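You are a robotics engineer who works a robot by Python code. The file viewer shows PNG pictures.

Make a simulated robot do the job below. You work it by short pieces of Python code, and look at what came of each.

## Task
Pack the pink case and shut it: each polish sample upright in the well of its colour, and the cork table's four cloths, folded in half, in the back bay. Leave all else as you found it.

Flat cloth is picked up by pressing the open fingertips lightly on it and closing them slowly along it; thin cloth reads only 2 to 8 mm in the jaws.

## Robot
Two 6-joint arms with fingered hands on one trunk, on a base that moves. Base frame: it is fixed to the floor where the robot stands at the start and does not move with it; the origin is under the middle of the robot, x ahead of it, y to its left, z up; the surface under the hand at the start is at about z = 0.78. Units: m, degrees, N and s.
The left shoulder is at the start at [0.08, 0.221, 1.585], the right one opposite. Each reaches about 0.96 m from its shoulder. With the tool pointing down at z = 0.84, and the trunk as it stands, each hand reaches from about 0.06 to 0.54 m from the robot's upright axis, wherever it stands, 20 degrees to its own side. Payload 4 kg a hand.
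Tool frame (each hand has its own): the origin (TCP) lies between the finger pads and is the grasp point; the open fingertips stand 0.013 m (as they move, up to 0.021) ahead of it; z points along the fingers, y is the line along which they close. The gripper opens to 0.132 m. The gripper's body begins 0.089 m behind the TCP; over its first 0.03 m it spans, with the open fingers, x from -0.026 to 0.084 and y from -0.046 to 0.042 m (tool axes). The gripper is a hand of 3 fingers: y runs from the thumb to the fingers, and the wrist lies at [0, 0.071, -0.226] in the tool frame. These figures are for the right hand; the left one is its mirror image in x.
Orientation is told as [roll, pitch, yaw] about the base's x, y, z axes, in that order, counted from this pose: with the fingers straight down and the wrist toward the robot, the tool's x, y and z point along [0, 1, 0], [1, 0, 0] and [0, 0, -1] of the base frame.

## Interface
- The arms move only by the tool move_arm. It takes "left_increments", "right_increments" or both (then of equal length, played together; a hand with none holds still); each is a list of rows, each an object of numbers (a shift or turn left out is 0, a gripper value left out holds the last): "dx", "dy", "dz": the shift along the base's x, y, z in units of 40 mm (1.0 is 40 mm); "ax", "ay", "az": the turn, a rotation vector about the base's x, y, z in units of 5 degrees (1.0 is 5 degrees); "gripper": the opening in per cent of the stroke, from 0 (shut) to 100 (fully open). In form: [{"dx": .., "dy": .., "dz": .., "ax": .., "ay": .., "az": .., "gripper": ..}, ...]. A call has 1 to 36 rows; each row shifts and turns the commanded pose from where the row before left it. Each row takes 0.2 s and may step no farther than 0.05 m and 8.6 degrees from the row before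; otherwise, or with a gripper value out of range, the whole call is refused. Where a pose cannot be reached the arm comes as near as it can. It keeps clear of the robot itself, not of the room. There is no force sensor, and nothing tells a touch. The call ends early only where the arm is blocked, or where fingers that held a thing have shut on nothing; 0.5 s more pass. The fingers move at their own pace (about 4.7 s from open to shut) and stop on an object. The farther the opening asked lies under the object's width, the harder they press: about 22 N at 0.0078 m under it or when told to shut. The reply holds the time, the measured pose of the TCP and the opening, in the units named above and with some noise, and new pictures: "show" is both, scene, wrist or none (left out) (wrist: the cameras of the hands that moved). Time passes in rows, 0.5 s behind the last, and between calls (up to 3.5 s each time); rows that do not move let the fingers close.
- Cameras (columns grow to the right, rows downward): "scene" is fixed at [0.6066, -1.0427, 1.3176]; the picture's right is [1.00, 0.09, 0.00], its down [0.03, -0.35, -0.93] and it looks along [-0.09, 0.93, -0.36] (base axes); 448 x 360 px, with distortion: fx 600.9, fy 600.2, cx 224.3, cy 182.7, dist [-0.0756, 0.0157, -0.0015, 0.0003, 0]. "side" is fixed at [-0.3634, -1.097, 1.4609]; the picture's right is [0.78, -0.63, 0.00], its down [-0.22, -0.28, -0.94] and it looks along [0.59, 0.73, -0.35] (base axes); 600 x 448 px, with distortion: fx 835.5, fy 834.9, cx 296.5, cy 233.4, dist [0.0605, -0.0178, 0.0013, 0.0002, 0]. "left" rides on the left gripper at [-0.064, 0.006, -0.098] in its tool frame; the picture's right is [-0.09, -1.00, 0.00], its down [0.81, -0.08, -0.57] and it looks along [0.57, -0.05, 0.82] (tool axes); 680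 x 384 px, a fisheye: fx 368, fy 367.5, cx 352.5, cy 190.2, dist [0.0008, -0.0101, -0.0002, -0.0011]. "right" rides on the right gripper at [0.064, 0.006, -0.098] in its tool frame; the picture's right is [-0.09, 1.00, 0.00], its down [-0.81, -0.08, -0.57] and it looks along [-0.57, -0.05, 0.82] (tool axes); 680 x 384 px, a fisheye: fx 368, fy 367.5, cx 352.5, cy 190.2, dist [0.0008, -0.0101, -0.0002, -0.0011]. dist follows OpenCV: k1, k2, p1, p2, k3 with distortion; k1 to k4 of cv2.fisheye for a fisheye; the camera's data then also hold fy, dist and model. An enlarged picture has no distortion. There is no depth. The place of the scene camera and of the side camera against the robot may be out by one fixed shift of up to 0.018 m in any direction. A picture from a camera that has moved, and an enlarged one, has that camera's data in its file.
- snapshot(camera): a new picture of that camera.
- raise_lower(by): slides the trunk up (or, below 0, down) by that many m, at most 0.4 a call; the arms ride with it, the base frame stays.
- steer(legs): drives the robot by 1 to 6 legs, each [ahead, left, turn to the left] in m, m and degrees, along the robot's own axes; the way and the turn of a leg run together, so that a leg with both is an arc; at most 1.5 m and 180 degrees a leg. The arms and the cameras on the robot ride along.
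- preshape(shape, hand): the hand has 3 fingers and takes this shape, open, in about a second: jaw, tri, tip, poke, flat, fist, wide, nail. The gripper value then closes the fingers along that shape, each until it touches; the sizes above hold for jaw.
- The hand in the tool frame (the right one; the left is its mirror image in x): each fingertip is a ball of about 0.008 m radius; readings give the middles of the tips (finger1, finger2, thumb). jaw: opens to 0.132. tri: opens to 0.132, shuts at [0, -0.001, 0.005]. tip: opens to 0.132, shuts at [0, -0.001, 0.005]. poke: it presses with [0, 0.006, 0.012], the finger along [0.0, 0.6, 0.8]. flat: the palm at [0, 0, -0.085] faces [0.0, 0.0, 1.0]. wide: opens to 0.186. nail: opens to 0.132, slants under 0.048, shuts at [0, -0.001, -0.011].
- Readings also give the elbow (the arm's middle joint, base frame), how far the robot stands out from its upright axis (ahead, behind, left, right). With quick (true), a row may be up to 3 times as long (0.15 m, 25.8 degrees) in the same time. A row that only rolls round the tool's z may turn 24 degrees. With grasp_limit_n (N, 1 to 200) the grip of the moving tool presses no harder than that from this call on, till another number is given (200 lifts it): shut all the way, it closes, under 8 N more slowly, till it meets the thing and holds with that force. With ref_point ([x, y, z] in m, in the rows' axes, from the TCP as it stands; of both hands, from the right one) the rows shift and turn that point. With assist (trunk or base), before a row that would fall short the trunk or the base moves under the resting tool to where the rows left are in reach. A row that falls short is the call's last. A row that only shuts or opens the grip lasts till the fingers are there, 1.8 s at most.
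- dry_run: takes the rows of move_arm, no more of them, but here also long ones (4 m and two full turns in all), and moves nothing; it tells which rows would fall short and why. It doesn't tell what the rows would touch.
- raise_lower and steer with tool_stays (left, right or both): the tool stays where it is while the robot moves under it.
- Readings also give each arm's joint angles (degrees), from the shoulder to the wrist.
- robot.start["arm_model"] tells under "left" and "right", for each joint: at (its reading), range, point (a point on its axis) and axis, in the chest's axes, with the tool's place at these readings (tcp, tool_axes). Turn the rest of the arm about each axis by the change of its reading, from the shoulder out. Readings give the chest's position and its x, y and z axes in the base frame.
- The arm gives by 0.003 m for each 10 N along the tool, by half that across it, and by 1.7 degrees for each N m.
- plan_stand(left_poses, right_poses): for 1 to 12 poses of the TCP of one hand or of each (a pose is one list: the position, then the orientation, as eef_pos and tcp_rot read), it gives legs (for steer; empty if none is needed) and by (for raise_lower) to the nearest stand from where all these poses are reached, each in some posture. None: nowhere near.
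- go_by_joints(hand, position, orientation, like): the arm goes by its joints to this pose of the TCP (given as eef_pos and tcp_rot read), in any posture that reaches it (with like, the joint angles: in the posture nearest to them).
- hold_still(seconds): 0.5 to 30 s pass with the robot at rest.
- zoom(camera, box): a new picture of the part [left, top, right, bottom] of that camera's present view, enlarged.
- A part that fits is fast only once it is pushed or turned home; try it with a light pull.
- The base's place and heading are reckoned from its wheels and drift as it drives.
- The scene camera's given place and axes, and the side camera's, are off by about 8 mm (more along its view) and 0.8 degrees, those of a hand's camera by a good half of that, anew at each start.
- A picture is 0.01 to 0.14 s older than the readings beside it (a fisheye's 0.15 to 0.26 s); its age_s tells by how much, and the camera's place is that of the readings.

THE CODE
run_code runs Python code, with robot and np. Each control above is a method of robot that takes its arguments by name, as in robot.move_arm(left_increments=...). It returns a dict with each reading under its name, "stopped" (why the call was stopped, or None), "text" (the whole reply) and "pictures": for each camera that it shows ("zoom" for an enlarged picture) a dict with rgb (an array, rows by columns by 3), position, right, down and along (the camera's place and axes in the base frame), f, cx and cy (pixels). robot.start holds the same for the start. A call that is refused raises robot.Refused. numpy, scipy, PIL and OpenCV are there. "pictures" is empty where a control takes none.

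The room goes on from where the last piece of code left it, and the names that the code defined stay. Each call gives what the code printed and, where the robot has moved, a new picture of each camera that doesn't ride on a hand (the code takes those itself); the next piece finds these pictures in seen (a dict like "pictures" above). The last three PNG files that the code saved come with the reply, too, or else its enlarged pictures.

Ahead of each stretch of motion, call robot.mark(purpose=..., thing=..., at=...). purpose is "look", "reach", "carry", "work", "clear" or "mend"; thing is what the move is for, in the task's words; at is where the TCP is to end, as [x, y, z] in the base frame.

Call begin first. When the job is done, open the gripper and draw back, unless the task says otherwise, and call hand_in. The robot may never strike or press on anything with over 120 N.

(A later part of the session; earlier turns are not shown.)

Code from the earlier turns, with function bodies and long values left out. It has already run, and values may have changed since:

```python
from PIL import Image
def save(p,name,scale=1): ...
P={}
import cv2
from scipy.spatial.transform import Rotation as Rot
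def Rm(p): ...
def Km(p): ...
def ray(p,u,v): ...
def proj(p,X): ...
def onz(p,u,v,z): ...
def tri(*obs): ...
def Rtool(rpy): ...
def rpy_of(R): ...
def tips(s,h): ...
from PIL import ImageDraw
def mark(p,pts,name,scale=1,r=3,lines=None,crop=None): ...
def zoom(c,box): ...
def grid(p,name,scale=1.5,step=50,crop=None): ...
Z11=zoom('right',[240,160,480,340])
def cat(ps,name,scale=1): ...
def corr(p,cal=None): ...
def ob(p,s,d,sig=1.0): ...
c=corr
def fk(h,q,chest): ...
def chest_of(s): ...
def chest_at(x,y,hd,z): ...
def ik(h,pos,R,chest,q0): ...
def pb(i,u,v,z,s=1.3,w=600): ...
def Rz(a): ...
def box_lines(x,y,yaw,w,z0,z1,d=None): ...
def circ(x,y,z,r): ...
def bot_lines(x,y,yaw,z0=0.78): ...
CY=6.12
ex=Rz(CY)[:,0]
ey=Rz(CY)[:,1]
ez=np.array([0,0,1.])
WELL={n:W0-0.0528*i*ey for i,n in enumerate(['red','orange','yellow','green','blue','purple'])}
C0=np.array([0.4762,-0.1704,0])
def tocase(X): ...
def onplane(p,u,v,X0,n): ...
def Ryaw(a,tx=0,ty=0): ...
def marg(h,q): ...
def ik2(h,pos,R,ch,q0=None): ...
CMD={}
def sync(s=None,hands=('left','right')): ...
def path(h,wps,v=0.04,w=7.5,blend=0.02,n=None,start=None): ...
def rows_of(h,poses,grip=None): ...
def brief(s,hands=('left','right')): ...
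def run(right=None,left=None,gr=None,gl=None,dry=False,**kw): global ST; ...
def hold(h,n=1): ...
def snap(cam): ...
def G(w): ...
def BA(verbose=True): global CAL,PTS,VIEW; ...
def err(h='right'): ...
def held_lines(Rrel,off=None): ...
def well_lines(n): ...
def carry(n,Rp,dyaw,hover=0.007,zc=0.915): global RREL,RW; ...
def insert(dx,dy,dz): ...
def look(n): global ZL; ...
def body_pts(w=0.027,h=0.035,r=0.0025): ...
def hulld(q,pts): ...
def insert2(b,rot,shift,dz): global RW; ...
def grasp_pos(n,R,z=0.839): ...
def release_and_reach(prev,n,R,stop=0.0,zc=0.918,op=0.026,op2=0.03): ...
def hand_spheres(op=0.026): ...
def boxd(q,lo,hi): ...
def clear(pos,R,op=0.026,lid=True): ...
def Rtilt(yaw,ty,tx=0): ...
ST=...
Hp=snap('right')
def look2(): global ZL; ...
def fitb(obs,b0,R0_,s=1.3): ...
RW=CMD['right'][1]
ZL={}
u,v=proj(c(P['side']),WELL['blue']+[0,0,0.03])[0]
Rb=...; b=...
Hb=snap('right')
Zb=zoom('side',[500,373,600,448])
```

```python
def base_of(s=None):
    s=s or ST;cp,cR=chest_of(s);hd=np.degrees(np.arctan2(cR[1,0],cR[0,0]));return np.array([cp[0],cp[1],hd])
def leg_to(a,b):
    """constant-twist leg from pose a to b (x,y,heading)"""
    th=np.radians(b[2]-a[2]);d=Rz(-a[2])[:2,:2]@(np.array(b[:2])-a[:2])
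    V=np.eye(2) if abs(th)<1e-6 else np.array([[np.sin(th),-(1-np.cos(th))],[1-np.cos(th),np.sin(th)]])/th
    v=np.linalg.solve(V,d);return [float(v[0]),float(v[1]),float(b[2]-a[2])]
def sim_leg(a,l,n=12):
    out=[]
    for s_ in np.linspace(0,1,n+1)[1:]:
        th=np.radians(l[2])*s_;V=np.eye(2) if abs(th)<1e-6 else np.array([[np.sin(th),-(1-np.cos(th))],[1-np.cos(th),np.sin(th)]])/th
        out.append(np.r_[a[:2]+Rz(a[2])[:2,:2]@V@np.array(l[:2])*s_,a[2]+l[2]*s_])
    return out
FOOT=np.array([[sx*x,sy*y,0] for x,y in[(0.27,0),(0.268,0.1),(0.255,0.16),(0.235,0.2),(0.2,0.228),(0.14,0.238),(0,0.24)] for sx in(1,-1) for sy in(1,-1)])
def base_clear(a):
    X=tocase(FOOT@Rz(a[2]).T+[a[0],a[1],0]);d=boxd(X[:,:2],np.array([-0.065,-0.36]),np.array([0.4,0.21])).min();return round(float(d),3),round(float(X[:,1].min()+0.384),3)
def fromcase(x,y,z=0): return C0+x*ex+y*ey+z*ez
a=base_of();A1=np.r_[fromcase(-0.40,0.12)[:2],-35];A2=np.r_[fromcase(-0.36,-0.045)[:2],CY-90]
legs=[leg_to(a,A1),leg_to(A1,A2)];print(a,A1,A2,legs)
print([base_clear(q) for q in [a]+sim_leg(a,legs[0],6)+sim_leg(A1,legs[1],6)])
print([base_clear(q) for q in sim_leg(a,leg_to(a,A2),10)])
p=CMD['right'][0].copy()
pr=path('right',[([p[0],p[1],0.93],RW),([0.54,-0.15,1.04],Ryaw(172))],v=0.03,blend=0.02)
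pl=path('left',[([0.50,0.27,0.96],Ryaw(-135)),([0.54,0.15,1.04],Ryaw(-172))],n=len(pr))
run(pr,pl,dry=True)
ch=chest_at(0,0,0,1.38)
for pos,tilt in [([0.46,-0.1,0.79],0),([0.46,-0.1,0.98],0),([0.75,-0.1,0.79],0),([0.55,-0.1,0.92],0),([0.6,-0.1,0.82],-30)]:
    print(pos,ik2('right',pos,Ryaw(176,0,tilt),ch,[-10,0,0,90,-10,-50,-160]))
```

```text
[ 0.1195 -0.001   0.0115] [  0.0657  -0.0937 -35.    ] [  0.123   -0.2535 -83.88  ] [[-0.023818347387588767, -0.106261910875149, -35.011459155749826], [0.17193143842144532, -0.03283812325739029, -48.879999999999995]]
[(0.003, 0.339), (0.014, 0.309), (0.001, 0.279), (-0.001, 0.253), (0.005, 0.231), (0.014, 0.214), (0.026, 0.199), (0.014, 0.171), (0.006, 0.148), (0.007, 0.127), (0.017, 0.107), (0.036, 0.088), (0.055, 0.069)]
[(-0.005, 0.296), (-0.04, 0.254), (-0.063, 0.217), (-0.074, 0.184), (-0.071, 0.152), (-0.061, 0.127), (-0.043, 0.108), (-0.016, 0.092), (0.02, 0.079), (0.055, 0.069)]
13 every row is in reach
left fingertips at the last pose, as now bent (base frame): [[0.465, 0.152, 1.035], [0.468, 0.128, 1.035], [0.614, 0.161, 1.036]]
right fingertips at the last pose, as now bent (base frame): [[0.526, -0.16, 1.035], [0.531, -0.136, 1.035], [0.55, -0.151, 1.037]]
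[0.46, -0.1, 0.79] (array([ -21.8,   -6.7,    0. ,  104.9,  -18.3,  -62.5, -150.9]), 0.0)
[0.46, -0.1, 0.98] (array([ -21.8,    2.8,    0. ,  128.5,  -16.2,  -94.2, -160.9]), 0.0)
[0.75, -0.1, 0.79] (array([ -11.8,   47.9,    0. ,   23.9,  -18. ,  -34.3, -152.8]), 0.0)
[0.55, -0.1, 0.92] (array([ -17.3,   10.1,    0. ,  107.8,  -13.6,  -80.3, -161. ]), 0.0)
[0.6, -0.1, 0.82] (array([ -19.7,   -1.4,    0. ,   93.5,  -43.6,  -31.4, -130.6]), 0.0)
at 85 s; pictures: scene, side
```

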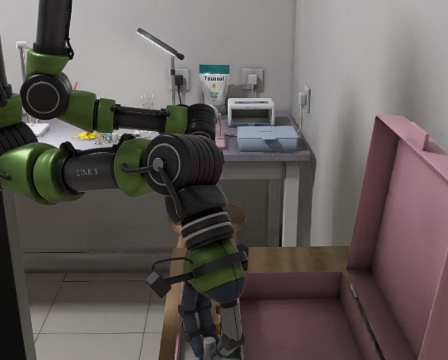

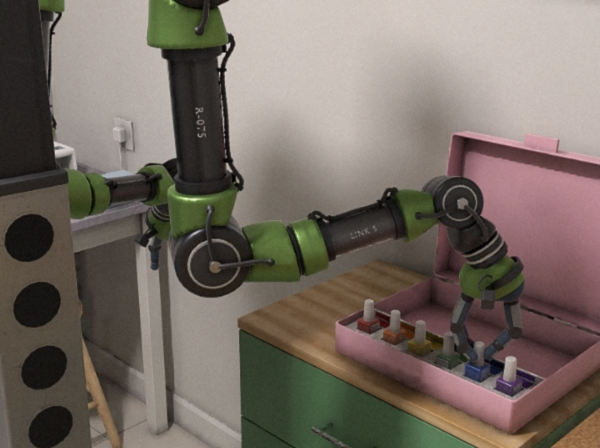

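```python
A1=np.r_[fromcase(-0.44,0.13)[:2],-28];A2=np.r_[fromcase(-0.385,-0.045)[:2],CY-90]
legs=[leg_to(a,A1),leg_to(A1,A2)]
print([base_clear(q) for q in [a]+sim_leg(a,legs[0],6)+sim_leg(A1,legs[1],6)])
pr=path('right',[([p[0],p[1],0.93],RW),([0.53,-0.22,1.03],Ryaw(118,0,-5))],v=0.03,blend=0.02)
pl=path('left',[([0.52,0.22,1.03],Ryaw(-118,0,-5))],n=len(pr))
tx=robot.dry_run(right_increments=rows_of('right',pr),left_increments=rows_of('left',pl))['text'];print(tx)
if 'short' not in tx:
    robot.mark(purpose='clear',thing='blue polish sample',at=[0.53,-0.22,1.03])
    run(hold('right'),gr={0:G(0.024)})
    run(pr,pl,gr={3:G(0.06)},gl={0:G(0.06)})
    Zb=zoom('side',[335,285,555,420]);save(Zb,'b.png',1.5)
    robot.mark(purpose='reach',thing='cloths on the cork table',at=[0.14,-0.66,1.03])
    ST=robot.steer(legs=legs);sync();brief(ST);print(base_of(),A2,ST['robot x, y, heading'])
    HL=snap('left');HR=snap('right');save(HL,'a.png',1.5);save(HR,'c.png',1.5)
```

```text
[(0.003, 0.339), (0.021, 0.313), (0.017, 0.286), (0.028, 0.263), (0.038, 0.243), (0.052, 0.226), (0.068, 0.213), (0.046, 0.183), (0.035, 0.155), (0.031, 0.132), (0.039, 0.11), (0.059, 0.09), (0.08, 0.069)]
every row is in reach
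left fingertips at the last pose, as now bent (base frame): [[0.475, 0.161, 1.021], [0.496, 0.15, 1.023], [0.555, 0.287, 1.03]]
right fingertips at the last pose, as now bent (base frame): [[0.514, -0.215, 1.024], [0.536, -0.205, 1.026], [0.535, -0.23, 1.027]]
t 86.2 stopped: None chest [0.1193, -0.0009, 1.4258]
  right [0.5461, -0.416, 0.8633] [0.3, -2.8, 130.0] w 0.0233 q [25.5, -5.5, 0.0, 109.1, -15.7, -69.7, -154.7] err mm [-0.5 -0.   0.7] [0.3 0.2 0.1]
t 89.7 stopped: None chest [0.1195, -0.0006, 1.4258]
  right [0.5294, -0.2199, 1.0307] [-4.6, 2.2, 117.6] w 0.0592 q [-12.8, -4.6, 0.0, 137.4, -42.2, -109.3, -126.1] err mm [-0.6  0.1  0.7] [ 0.2 -0.1 -0.3]
  left [0.5207, 0.2207, 1.0301] [4.4, 2.2, -118.0] w 0.0596 q [-12.9, -6.0, 0.0, 138.6, -42.1, -109.2, -126.4] err mm [0.7 0.7 0.1] [-0.1  0.1 -0.1]
t 94.4 stopped: None chest [0.0987, -0.26, 1.4258]
  left [0.372, -0.6273, 1.0301] [4.4, 2.2, 159.8] w 0.0596 q [-12.9, -6.0, 0.0, 138.7, -42.1, -109.2, -126.4] err mm [0. 0. 0.] [0. 0. 0.]
  right [-0.0633, -0.6957, 1.0304] [-4.6, 2.1, 35.4] w 0.0592 q [-12.8, -4.6, 0.0, 137.3, -42.2, -109.3, -126.1] err mm [0. 0. 0.] [0. 0. 0.]
[  0.0987  -0.26   -82.2475] [  0.0982  -0.2562 -83.88  ] [0.0996, -0.2543, -82.3]
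at 94 s; pictures: scene, side, b.png, a.png, c.png
```

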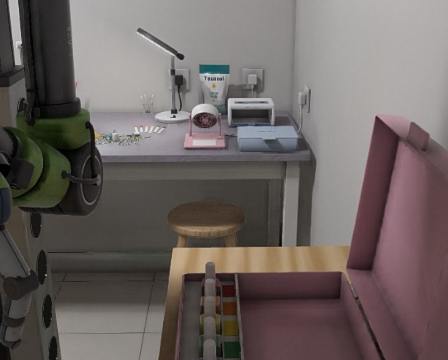

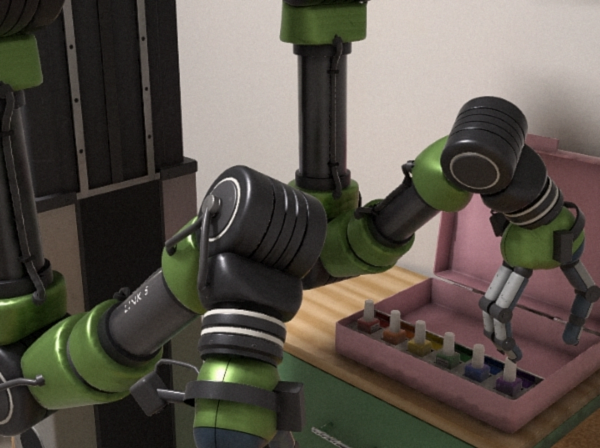

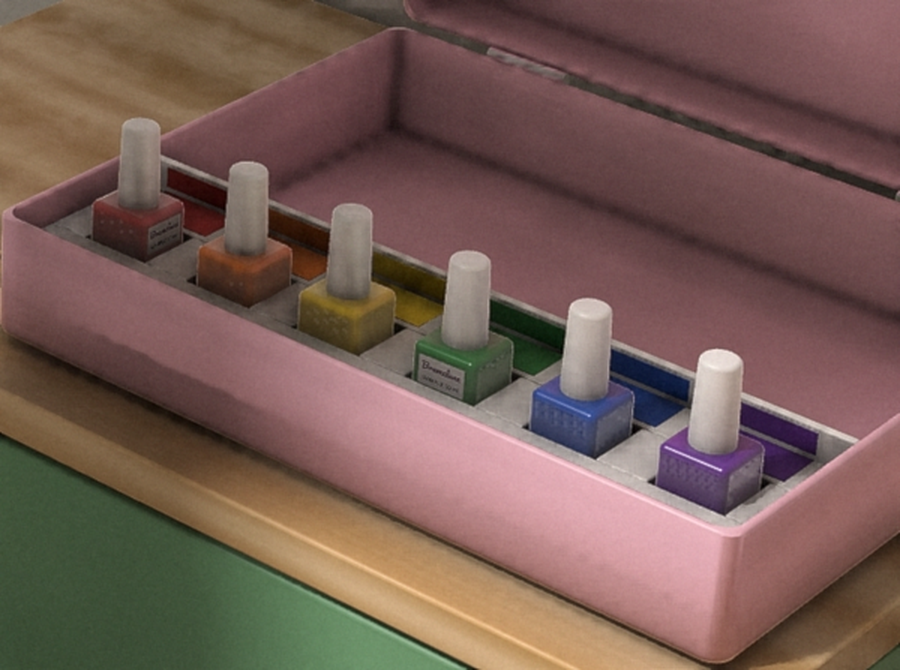

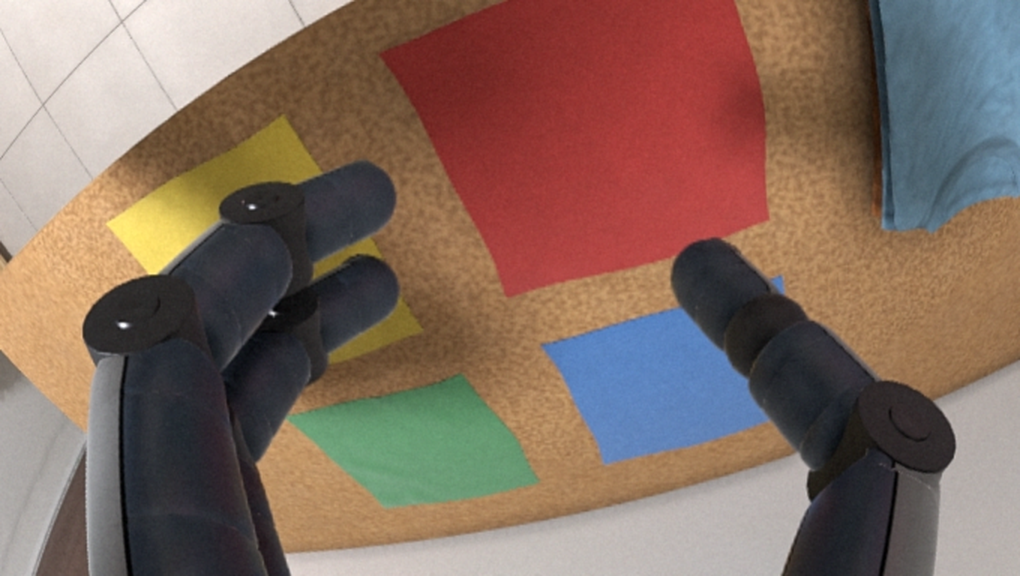

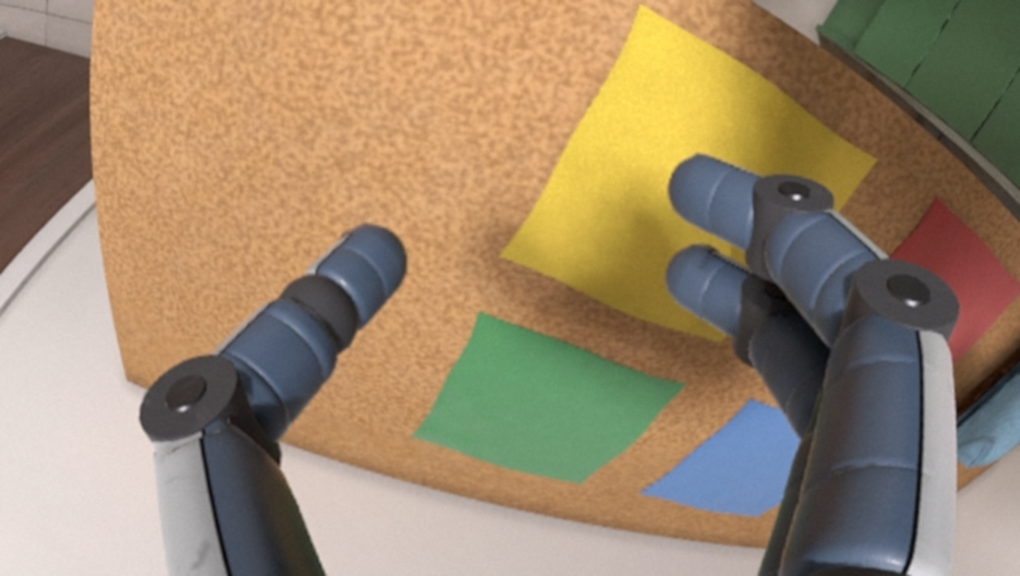

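```python
def both(l,r): return tri((c(HL),l[0]/1.5,l[1]/1.5),(c(HR),r[0]/1.5,r[1]/1.5))
for n,l,r in [('y near-r',(106,224),(641,5)),('y near-l',(285,115),(876,160)),('red near-r',(381,53),(938,198)),('g near-l',(465,375),(685,384)),('g far-l',(538,483),(584,484)),('g far-r',(386,507),(414,436)),('b near-r',(542,345),(751,400)),('b far-r',(605,464),(641,494))]:
    X,e=both(l,r);print(n,X,tocase(X),e)
zt=0.778
def L_(u,v): return tocase(onz(c(HL),u/1.5,v/1.5,zt))[:2]
def R_(u,v): return tocase(onz(c(HR),u/1.5,v/1.5,zt))[:2]
print('red',L_(381,53),L_(508,297),L_(769,218),tocase([0.493,-0.605,0])[:2])
print('yellow',R_(641,5),R_(876,160),L_(423,331),R_(500,256))
print('green',R_(480,311),R_(685,384),R_(584,484),R_(414,436))
print('blue',L_(542,345),L_(782,276),L_(605,464),R_(757,515))
print('table',R_(125,378),R_(92,60),L_(350,5),L_(110,165),L_(400,551),L_(1000,365))
print('shirts',L_(883,229),L_(870,30))
ZR=zoom('left',[400,130,600,320]);save(ZR,'a.png',1.3)
ZR2=zoom('left',[240,0,540,220]);save(ZR2,'b.png',1.3)
```

```text
y near-r [-0.0171 -0.6591  0.7807] [-0.5425 -0.4333  0.7807] [0.0008, 0.0008]
y near-l [ 0.2006 -0.639   0.7805] [-0.324  -0.4365  0.7805] [0.0002, 0.0002]
red near-r [ 0.2813 -0.6217  0.7826] [-0.2419 -0.428   0.7826] [0.0003, 0.0003]
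g near-l [ 0.2358 -0.9195  0.7786] [-0.3189 -0.7192  0.7786] [0.0009, 0.0009]
g far-l [ 0.2544 -1.1248  0.7853] [-0.3223 -0.9253  0.7853] [0.0002, 0.0002]
g far-r [ 0.0398 -1.1498  0.7797] [-0.5384 -0.9273  0.7797] [0.0001, 0.0001]
b near-r [ 0.315  -0.8996  0.7813] [-0.238  -0.7078  0.7813] [0.0006, 0.0006]
b far-r [ 0.3374 -1.1142  0.782 ] [-0.2386 -0.9236  0.782 ] [0.0005, 0.0005]
red [-0.2434 -0.429 ] [-0.2453 -0.6467] [-0.0253 -0.6487] [-0.0296 -0.4339]
yellow [-0.542  -0.4328] [-0.3218 -0.4366] [-0.3286 -0.655 ] [-0.5448 -0.6511]
green [-0.538  -0.7134] [-0.319  -0.7185] [-0.316  -0.9362] [-0.5379 -0.9301]
blue [-0.2389 -0.7101] [-0.0187 -0.7146] [-0.2398 -0.9293] [-0.0204 -0.9304]
table [-0.9226 -1.0424] [-0.9253 -0.6053] [-0.2469 -0.3916] [-0.4948 -0.3942] [-0.6061 -1.0716] [ 0.3269 -1.0218]
shirts [ 0.0847 -0.6989] [ 0.0772 -0.5155]
at 94 s; pictures: a.png, b.png
```

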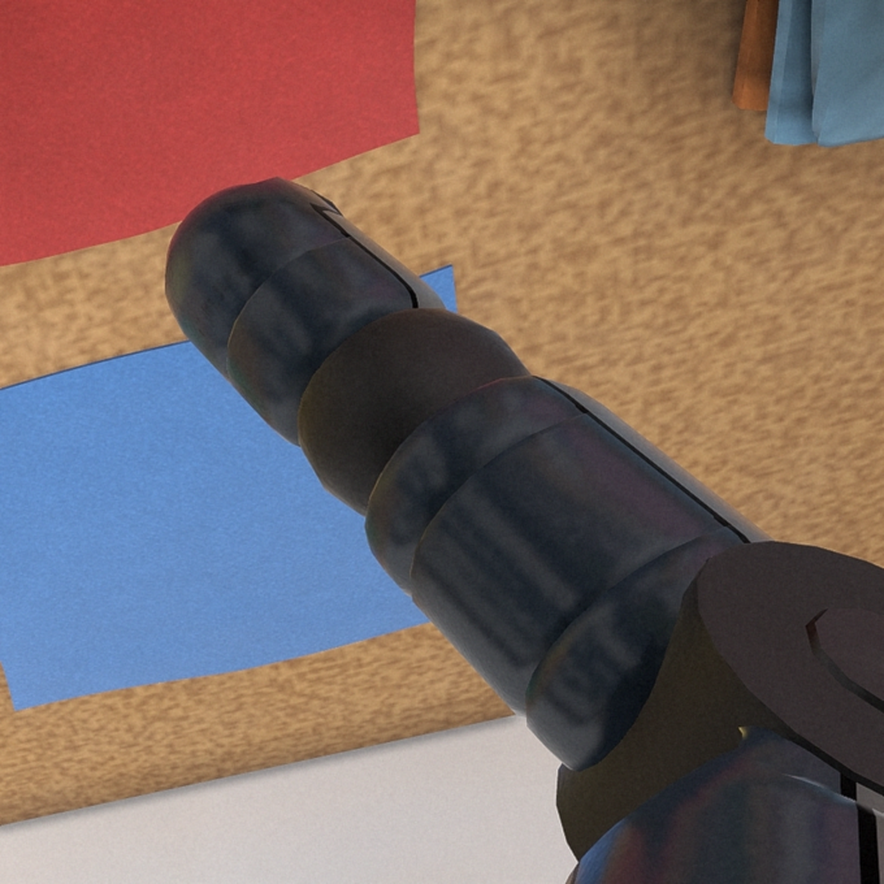

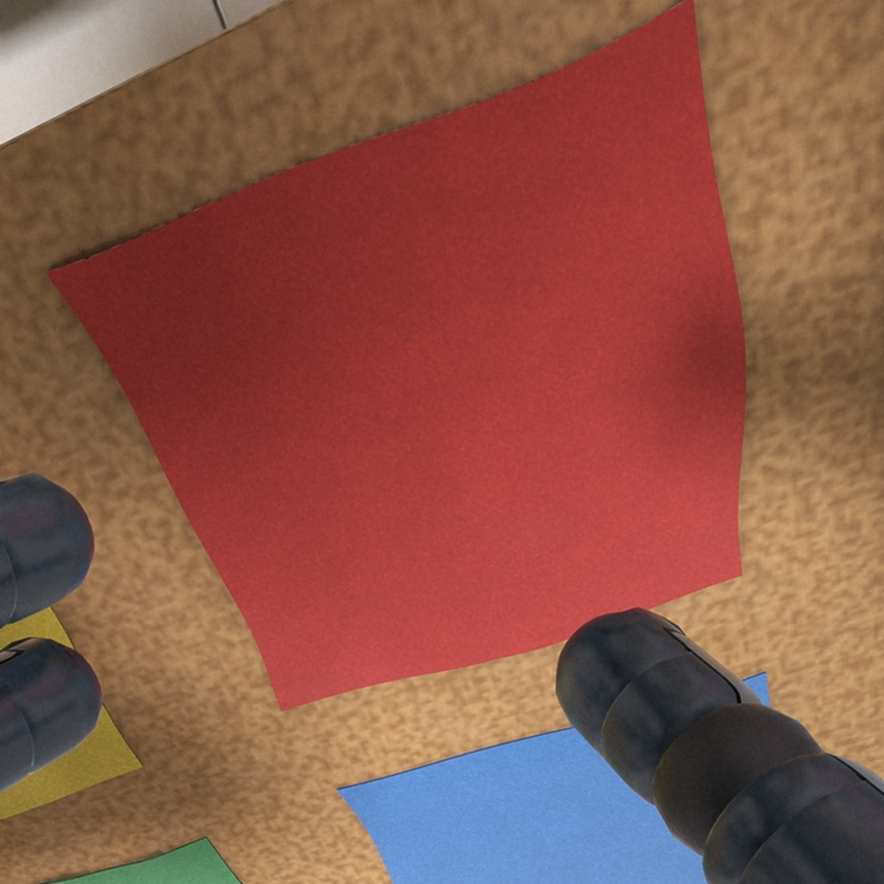

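```python
def ortho(p,x0,x1,y0,y1,z,res=0.001):
    xs=np.arange(x0,x1,res);ys=np.arange(y1,y0,-res);X,Y=np.meshgrid(xs,ys)
    Wd=C0+X.reshape(-1,1)*ex+Y.reshape(-1,1)*ey+z*ez;pc=c(p);q=proj(pc,Wd).astype(np.float32)
    q[(Wd-pc['position'])@pc['along']<0.01]=-10
    return cv2.remap(np.asarray(p['rgb']).astype(np.uint8),q[:,0].reshape(X.shape),q[:,1].reshape(X.shape),cv2.INTER_CUBIC)
def show_ortho(ps,x0,x1,y0,y1,z,name,res=0.001,step=0.05,lines=None):
    ims=[]
    for p in ps:
        im=Image.fromarray(ortho(p,x0,x1,y0,y1,z,res));d=ImageDraw.Draw(im)
        for x in np.arange(np.ceil(x0/step)*step,x1,step):
            d.text(((x-x0)/res+2,2),'%.2f'%x,fill=(255,255,255))
            for y in np.arange(np.ceil(y0/step)*step,y1,step):
                u_,v_=(x-x0)/res,(y1-y)/res;d.line([u_-3,v_,u_+3,v_],fill=(255,255,255));d.line([u_,v_-3,u_,v_+3],fill=(255,255,255))
        for y in np.arange(np.ceil(y0/step)*step,y1,step): d.text((2,(y1-y)/res),'%.2f'%y,fill=(255,255,255))
        for L in (lines or []): d.line([((a-x0)/res,(y1-b_)/res) for a,b_ in L],fill=(0,255,255))
        ims.append(np.array(im))
    Image.fromarray(np.hstack(ims)).save(name)
show_ortho([HR,HL],-0.6,0.05,-0.98,-0.38,0.781,'a.png')
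print(tocase(onz(c(ZR2),693/1.3,1/1.3,0.781)),tocase(onz(c(Z11),440/2,1087/2,0.781)))
def Rc(yaw,tx=0,ty=0): return Rz(CY)@Ryaw(yaw,tx,ty)
def chc(x,y,hd,z): w=fromcase(x,y);return chest_at(w[0],w[1],hd+CY,z)
QG={'right':[-15,10,0,90,-15,-55,-155],'left':[-15,10,0,90,-15,-55,-155]}
print(tocase([*base_of()[:2],0]),base_of()[2]-CY)
for nm,cx,cy,bx,by,hz in [('yellow',-0.434,-0.544,-0.385,-0.049,1.426),('green',-0.428,-0.823,-0.40,-0.08,1.33),('red',-0.135,-0.54,-0.34,-0.05,1.42),('blue',-0.129,-0.82,-0.34,-0.09,1.25)]:
    for h,sx in(('right',-1),('left',1)):
        for z in(0.793,0.98):
            R=Rc(90) if nm in('yellow','green') else Rc(96,0,-5)
            print(nm,h,z,ik(h,fromcase(cx+sx*0.085,cy if z<0.9 else max(cy,-0.6),z),R,chc(bx,by,-90,hz),QG[h]))
```

```text
[-0.0246 -0.4319  0.781 ] [-0.0283 -0.4347  0.781 ]
[-0.3849 -0.0488  0.    ] -88.36747778418481
yellow right 0.793 (array([ -14. ,   -3.3,    0. ,   94.3,  -11.2,  -52.5, -162.3]), 0.0)
yellow right 0.98 (array([ -13.9,    1.9,    0. ,  120.6,   -8.9,  -83.6, -168.2]), 0.0)
yellow left 0.793 (array([ -28. ,    2.1,    0. ,   88.2,  -21.3,  -55.9, -145.5]), 0.0)
yellow left 0.98 (array([ -28. ,    7. ,    0. ,  114.4,  -17.6,  -85.3, -156.3]), 0.0)
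green right 0.793 (array([ -10.2,   38.9,    0. ,   49.8,   -8.6,  -49.6, -166.5]), 0.0)
green right 0.98 (array([ -16. ,   14.6,    0. ,  123.1,  -10.3,  -98.9, -169.1]), 0.0)
green left 0.793 (array([ -15.4,   42.2,    0. ,   43.9,  -13.2,  -48. , -159.1]), 0.0)
green left 0.98 (array([ -23.7,   16.9,    0. ,  119.6,  -15.1,  -98.8, -163.7]), 0.0)
red right 0.793 (array([ -42.4,   13.5,    0. ,   74.7,  -24. ,  -54.3, -133.6]), 0.0)
red right 0.98 (array([ -42.3,   17.2,    0. ,  101.3,  -19.4,  -82.5, -145.6]), 0.0)
red left 0.793 (array([   3.7,   -5.6,    0. ,   96.7,  -12.3,  -50.8, -172. ]), 0.0172)
red left 0.98 (array([   2.4,   -0.8,    0. ,  123.2,  -12.3,  -81.2, -172. ]), 0.0354)
blue right 0.793 (array([ -28.7,   53.6,    0. ,   35.5,  -14.1,  -50.6, -150.3]), 0.0)
blue right 0.98 (array([ -41.2,   33.9,    0. ,  107.2,  -19.2, -103.6, -153.9]), 0.0)
blue left 0.793 (array([   3.1,   35.1,    0. ,   69. ,  -11.3,  -64.1, -172. ]), 0.0219)
blue left 0.98 (array([   9.6,   22.1,    0. ,  130.4,    0.3, -112.2, -172. ]), 0.051)
at 94 s; pictures: a.png
```

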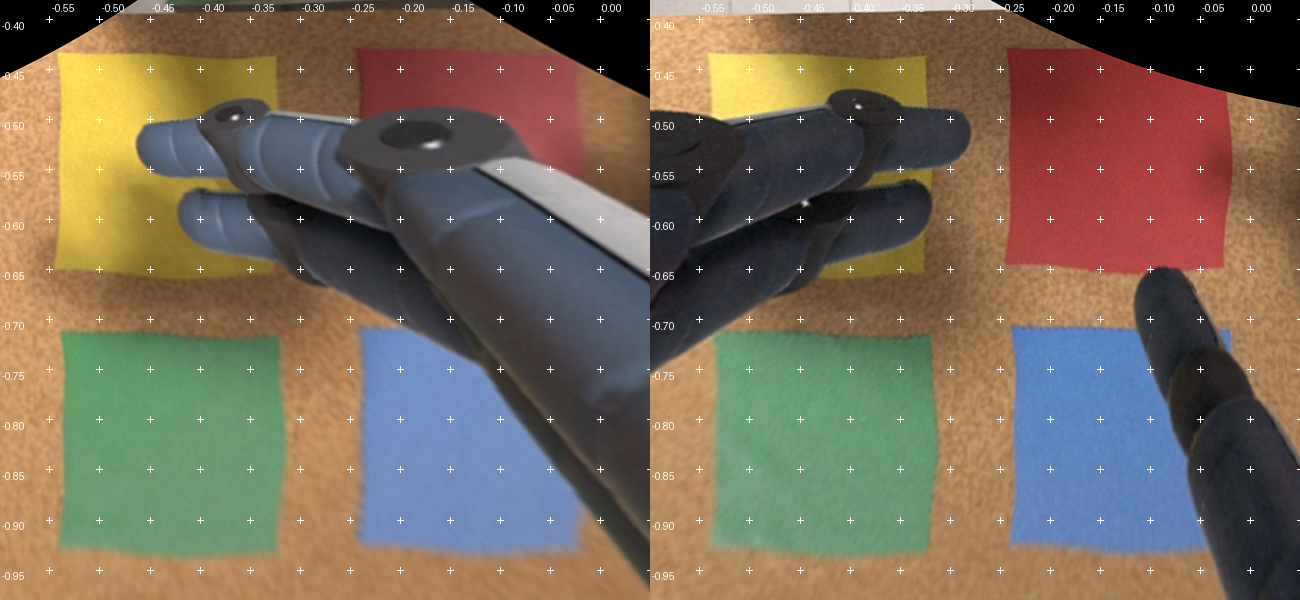

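```python
def dry(pr,pl):
    n=max(len(pr),len(pl));pr=list(pr)+[pr[-1]]*(n-len(pr));pl=list(pl)+[pl[-1]]*(n-len(pl))
    tx=robot.dry_run(right_increments=rows_of('right',pr),left_increments=rows_of('left',pl))['text']
    ok='short' not in tx
    if not ok: print(tx)
    return ok
def path2(wr,wl,**k):
    a=path('right',wr,**k);b_=path('left',wl,**k);n=max(len(a),len(b_))
    return path('right',wr,n=n,**k),path('left',wl,n=n,**k)
gR=fromcase(-0.520,-0.5425,0.80);gL=fromcase(-0.349,-0.547,0.80);RR=Rc(88.7);RL=Rc(88.7)
pr,pl=path2([(gR+[0,0,0.05],RR),(gR,RR)],[(gL+[0,0,0.05],RL),(gL,RL)],v=0.035)
if dry(pr,pl):
    robot.mark(purpose='reach',thing='yellow cloth',at=[float(x) for x in gR-[0,0,0.008]])
    run(pr,pl,gr={0:G(0.045)},gl={0:G(0.045)},grasp_limit_n=20)
    HL=snap('left');HR=snap('right');cat([HR,HL],'a.png',1.1)
    show_ortho([HR,HL],-0.6,-0.27,-0.7,-0.39,0.781,'b.png',res=0.0006)
```

```text
t 97.3 stopped: None chest [0.0985, -0.2602, 1.4258]
  right [0.0166, -0.765, 0.7991] [-0.2, 0.0, 94.8] w 0.0462 q [-12.4, -5.2, 0.0, 97.6, -12.0, -53.9, -161.0] err mm [-0.4  0.2 -0.9] [ 0.  -0.2 -0. ]
  left [0.1872, -0.7506, 0.7997] [0.1, 0.0, 94.8] w 0.0448 q [-29.3, 2.8, 0.0, 89.1, -20.0, -56.4, -147.8] err mm [-0.3  0.9 -0.3] [-0.   0.1 -0. ]
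at 97 s; pictures: scene, side, a.png, b.png
```

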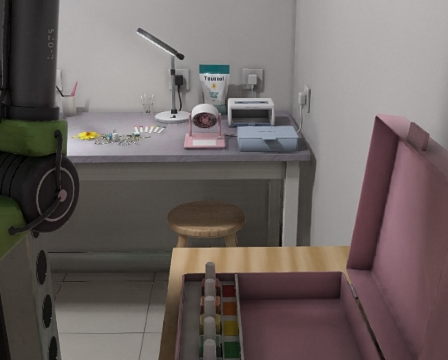

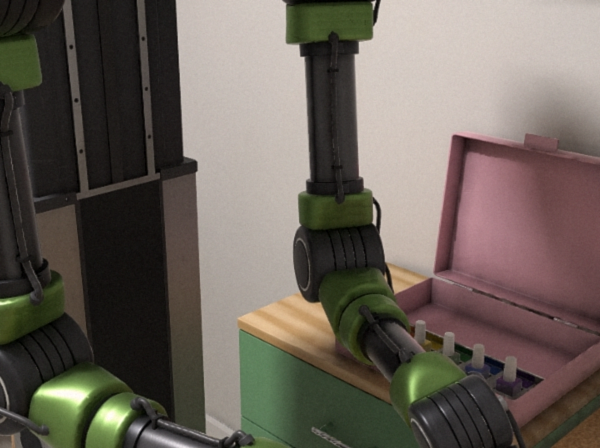

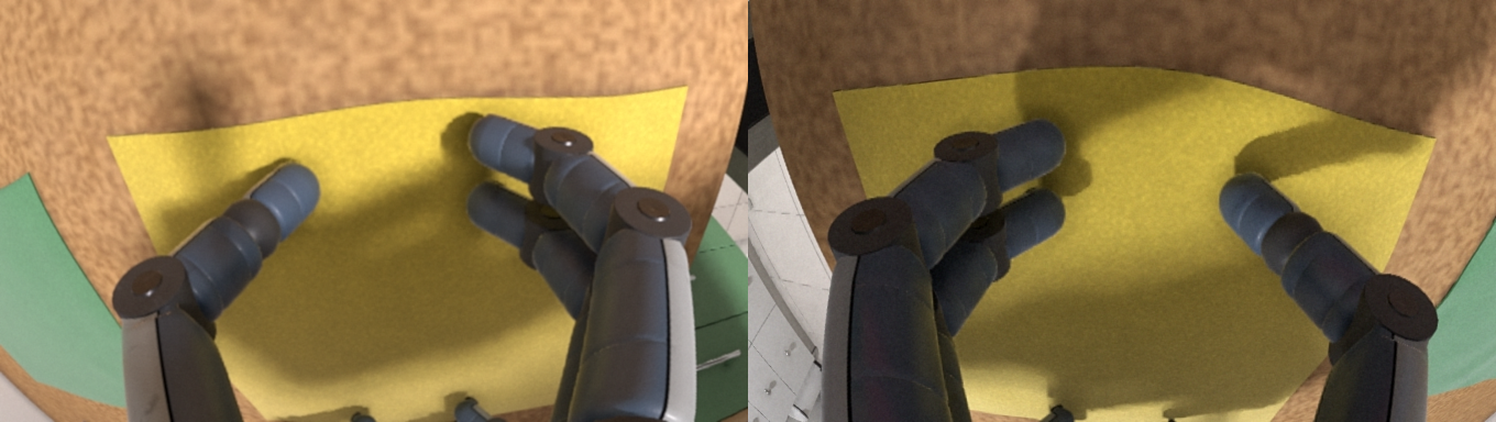

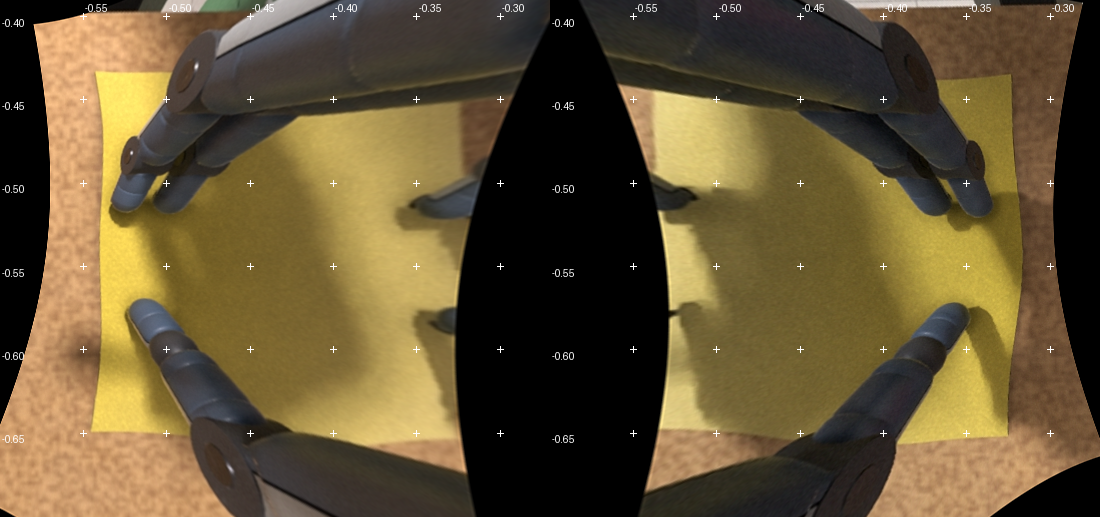

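```python
def down(h,dz,n=2): p,R=CMD[h];return [(p+[0,0,dz*(i+1)/n],R) for i in range(n)]
robot.mark(purpose='work',thing='yellow cloth',at=[float(x) for x in gR-[0,0,0.008]])
run(down('right',-0.0072),down('left',-0.0078))
print(ST['right_fingertips'],ST['left_fingertips'])
```

```text
t 98.2 stopped: None chest [0.0986, -0.2583, 1.426]
  right [0.0171, -0.7647, 0.795] [-0.1, 0.2, 94.8] w 0.0466 q [-12.4, -5.0, 0.0, 96.6, -12.3, -53.0, -160.6] err mm [0.1 0.5 2.2] [-0.2 -0.1 -0. ]
  left [0.188, -0.7509, 0.7951] [0.0, -0.3, 94.8] w 0.0459 q [-29.1, 3.2, 0.0, 87.7, -19.9, -55.8, -147.9] err mm [0.5 0.6 2.9] [ 0.3  0.  -0. ]
[[0.0116, 0.0302, 0.005], [-0.0118, 0.0295, 0.0049], [-0.0006, -0.0321, 0.0033]] [[-0.0124, 0.0311, 0.0055], [0.0124, 0.0307, 0.0063], [-0.0001, -0.0312, 0.0039]]
at 98 s; pictures: scene, side
```

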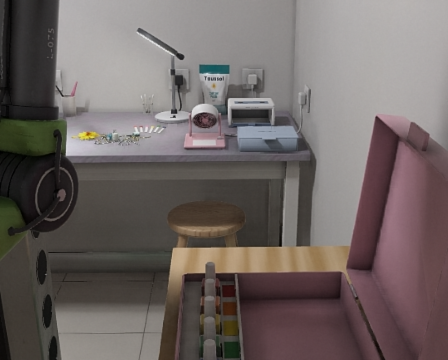

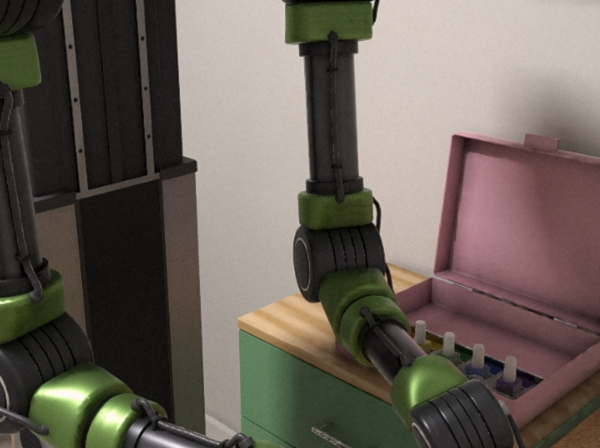

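```python
def close_both(up=0.001,op=0.045,n=9):
    gs={i:max(0,G(op)*(1-(i+1)/n)) for i in range(n)}
    pr=down('right',up,n);pl=down('left',up,n)
    run(pr+[pr[-1]]*2,pl+[pl[-1]]*2,gr=gs,gl=gs,grasp_limit_n=20)
close_both()
print(ST['right_fingertips'],ST['left_fingertips'])
HL=snap('left');HR=snap('right');cat([HR,HL],'a.png',1.1)
cat([zoom('right',[250,60,470,280]),zoom('left',[240,60,460,280])],'b.png')
```

```text
t 99.7 stopped: stopped in row 2 (right hand): the held thing left the tool; the commanded pose is now the measured one chest [0.0986, -0.2603, 1.4257]
  right [0.0173, -0.7675, 0.7959] [-0.2, 0.1, 94.8] w 0.0355 q [-12.4, -4.9, 0.0, 96.7, -12.1, -53.2, -160.8] err mm [ 0.3 -2.3  2.1] [-0.1 -0.2 -0. ]
  left [0.1875, -0.7507, 0.7941] [-0.1, -0.5, 94.9] w 0.0285 q [-29.2, 3.1, 0.0, 87.8, -20.0, -56.1, -147.7] err mm [-0.   0.8  0.9] [ 0.5 -0.1  0.1]
time: 99.7
left_eef_pos: [0.1875, -0.7507, 0.7941]
left_tcp_rot: [-0.1, -0.5, 94.9]
left_width: 0.0285
left_shape: jaw
left_fingertips: [[-0.0115, 0.0248, 0.0039], [0.0116, 0.0191, 0.0036], [-0.0008, -0.0159, 0.0006]]
left_joint angles: [-29.2, 3.1, 0.0, 87.8, -20.0, -56.1, -147.7]
left_elbow: [0.307, -0.362, 1.053]
right_eef_pos: [0.0173, -0.7675, 0.7959]
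right_tcp_rot: [-0.2, 0.1, 94.8]
right_width: 0.0355
right_shape: jaw
right_fingertips: [[0.0115, 0.0256, 0.0064], [-0.0125, 0.027, 0.0052], [0.0005, -0.0277, 0.0044]]
right_joint angles: [-12.4, -4.9, 0.0, 96.7, -12.1, -53.2, -160.8]
right_elbow: [-0.107, -0.373, 1.049]
left joints allow a turn about the tool's z of: [10.0, -110.0]
right joints allow a turn about the tool's z of: [110.0, 0.0]
trunk travel left (down, up): [-0.678, 0.162]
robot x, y, heading: [0.0995, -0.2544, -82.3]
stands out: [0.56, 0.29, 0.32, 0.31]
chest position: [0.0986, -0.2603, 1.4257]
chest axes: [[0.1349, -0.9909, -0.0017], [0.9909, 0.1349, 0.0003], [0.0, -0.0018, 1.0]]
stopped in row 2 (right hand): the held thing left the tool; the commanded pose is now the measured one
[[0.0115, 0.0256, 0.0064], [-0.0125, 0.027, 0.0052], [0.0005, -0.0277, 0.0044]] [[-0.0115, 0.0248, 0.0039], [0.0116, 0.0191, 0.0036], [-0.0008, -0.0159, 0.0006]]
at 100 s; pictures: scene, side, a.png, b.png
```

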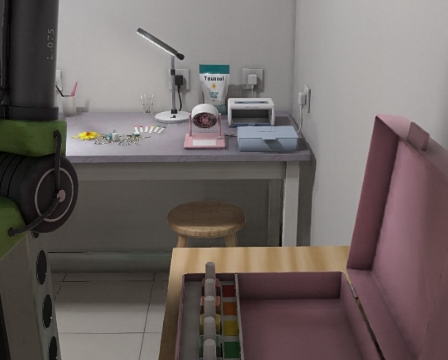

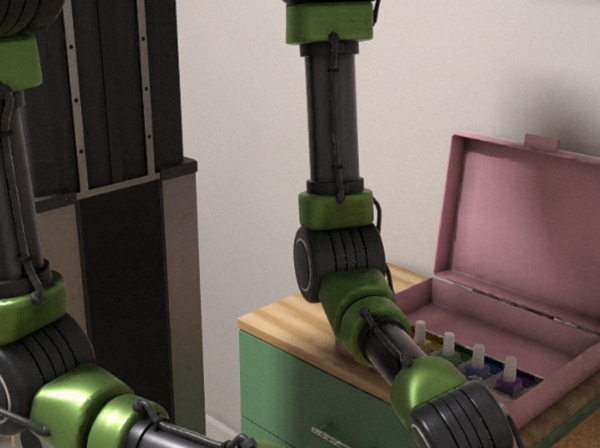

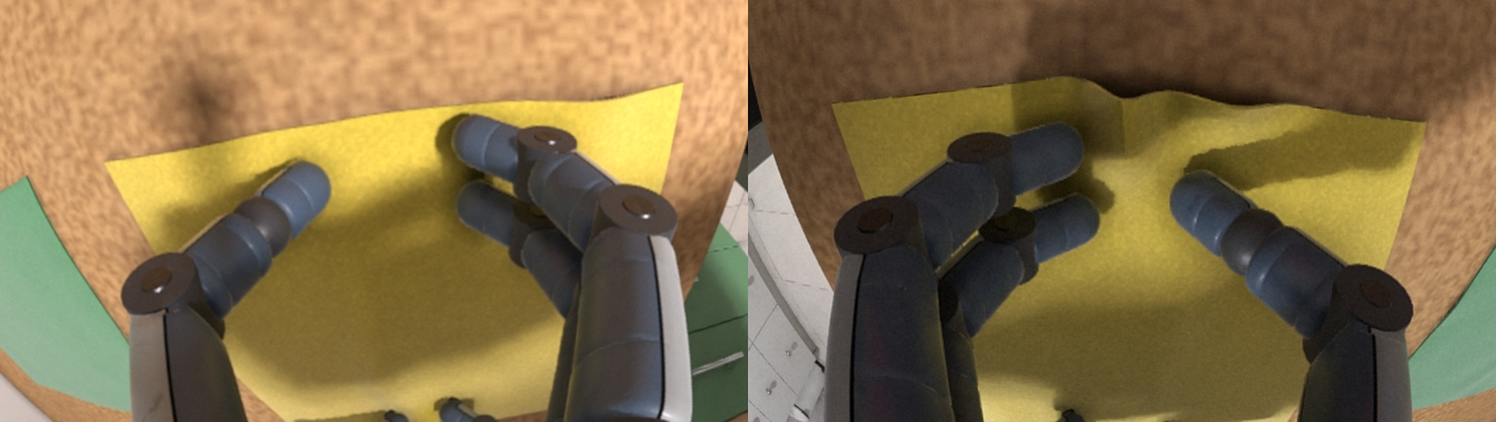

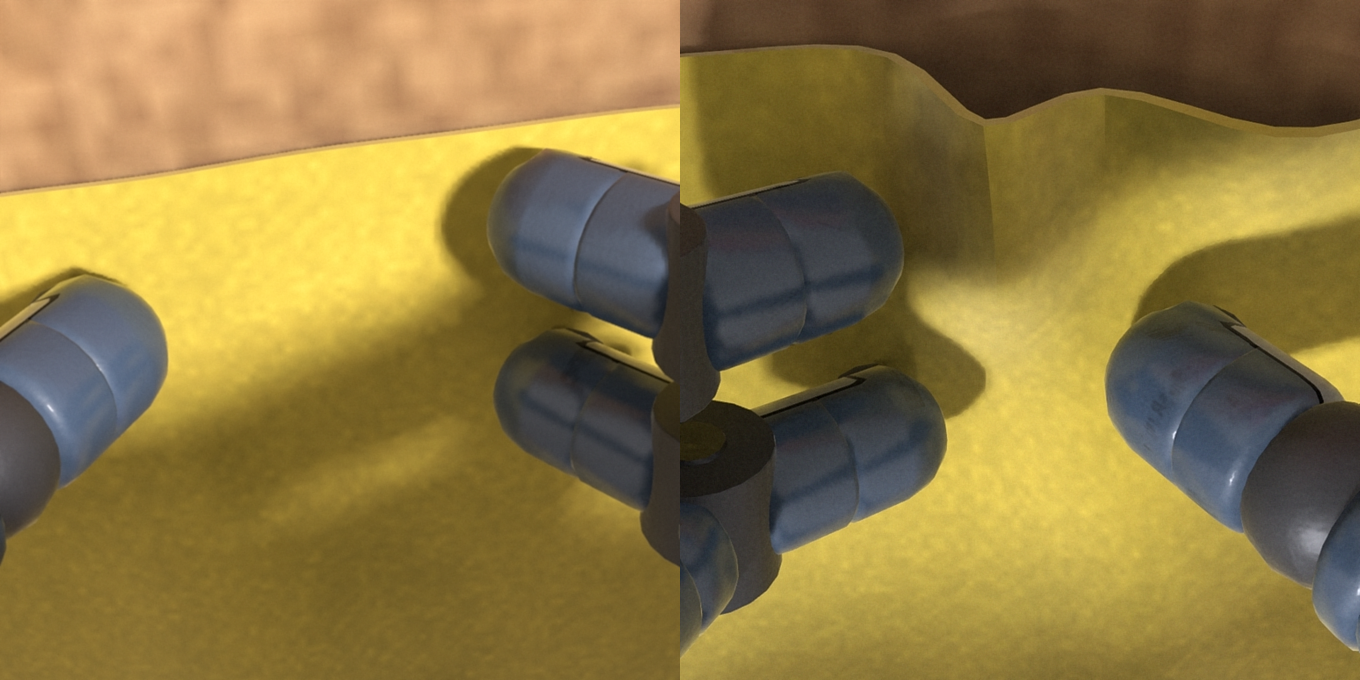

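```python
pR=gR.copy();pR[2]=0.7935;pL=gL.copy();pL[2]=0.7930
n=6
run([(pR,RR)]*(n+2),[(pL,RL)]*(n+2),gr={i:max(0,G(0.033)*(1-(i+1)/n)) for i in range(n)},gl={i:max(0,G(0.028)*(1-(i+1)/n)) for i in range(n)})
print(ST['right_fingertips'],ST['left_fingertips'])
HL=snap('left');HR=snap('right');cat([HR,HL],'a.png',1.1)
cat([zoom('right',[250,60,470,280]),zoom('left',[240,60,460,280])],'b.png')
```

```text
t 103.4 stopped: None chest [0.0986, -0.2595, 1.4258]
  right [0.0172, -0.7652, 0.7944] [-0.2, 0.3, 94.8] w 0.0 q [-12.4, -5.2, 0.0, 96.7, -12.2, -52.8, -160.6] err mm [0.2 0.  0.9] [-0.3 -0.2 -0. ]
  left [0.188, -0.7512, 0.7941] [-0.1, -0.1, 94.9] w 0.0059 q [-29.3, 3.1, 0.0, 87.8, -20.4, -55.7, -147.4] err mm [0.5 0.3 1.1] [ 0.1 -0.1  0.1]
[[0.0122, 0.0026, 0.0049], [-0.0127, 0.0014, 0.0048], [-0.0003, -0.0026, 0.0038]] [[-0.0117, 0.0122, 0.0035], [0.012, 0.0031, 0.0025], [-0.0002, -0.0021, -0.0001]]
at 103 s; pictures: scene, side, a.png, b.png
```

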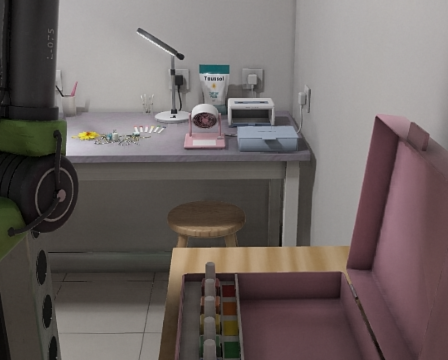

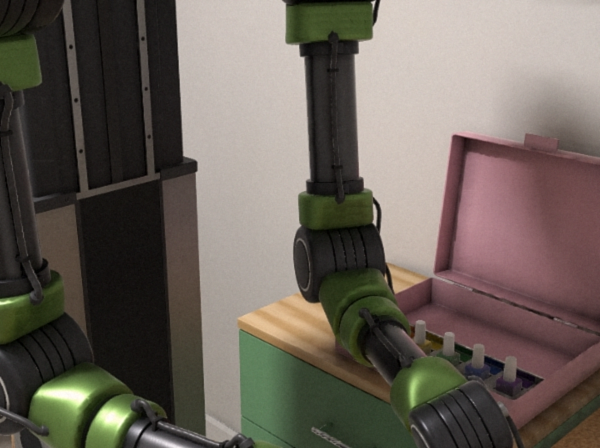

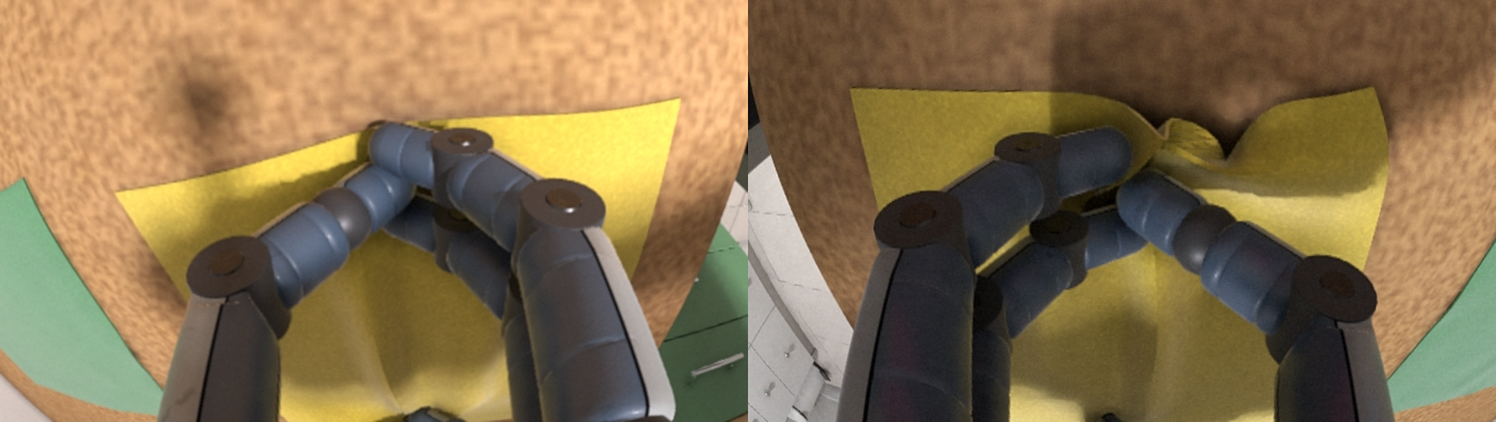

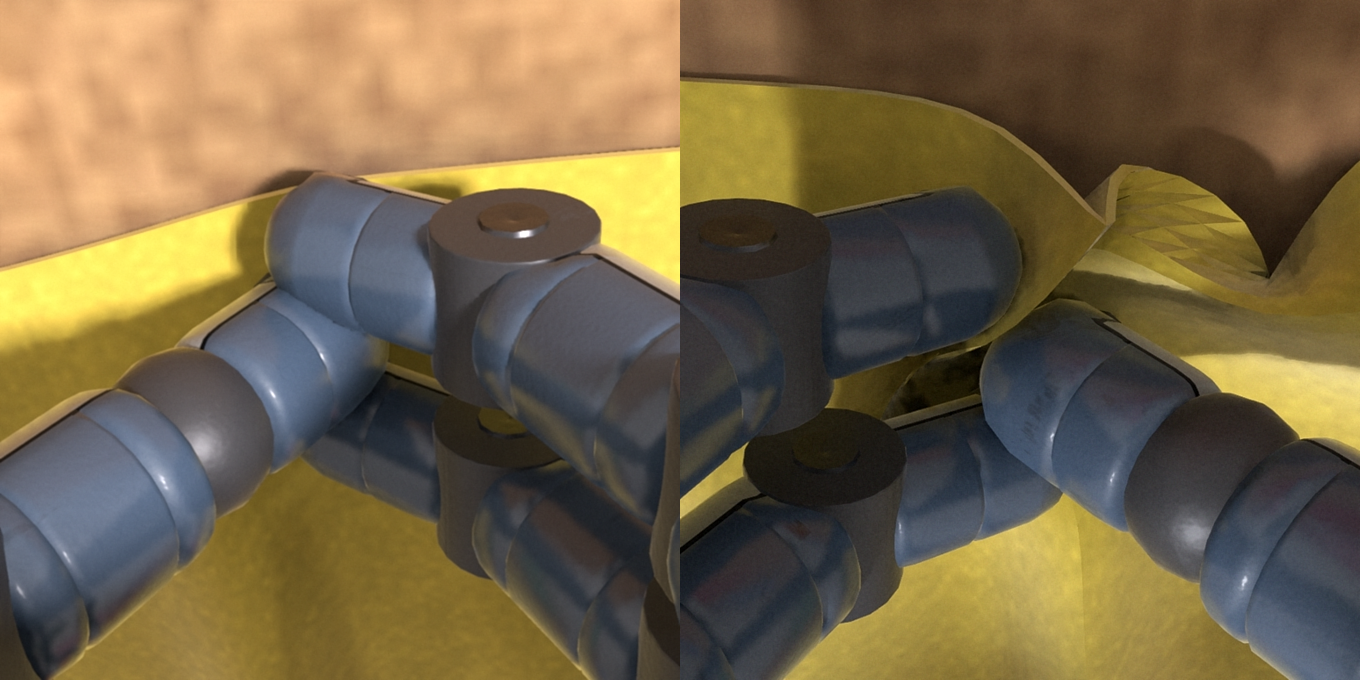

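```python
robot.mark(purpose='mend',thing='yellow cloth',at=[float(x) for x in pR+0.008*ex])
p,R=CMD['right'];q=p+0.008*ex+[0,0,0.008]
run([(p+[0,0,0.008],R)]+[(q,R)]*9,gr={1:G(0.075)})
print(ST['right_fingertips'])
HL=snap('left');HR=snap('right');cat([HR,HL],'a.png',1.1)
show_ortho([HR,HL],-0.6,-0.27,-0.7,-0.39,0.781,'b.png',res=0.0006)
cat([zoom('right',[200,60,520,380]),zoom('left',[200,60,520,380])],'c.png')
```

```text
t 105.5 stopped: None chest [0.0985, -0.2596, 1.4258]
  right [0.0252, -0.7627, 0.8002] [-0.2, 0.1, 94.8] w 0.0747 q [-13.8, -5.0, 0.0, 97.6, -13.1, -54.3, -159.2] err mm [ 0.2  1.7 -1.3] [-0.1 -0.2 -0. ]
[[0.0118, 0.0448, 0.0054], [-0.0121, 0.0449, 0.0065], [0.0004, -0.0461, 0.004]]
at 106 s; pictures: scene, side, a.png, b.png, c.png
```

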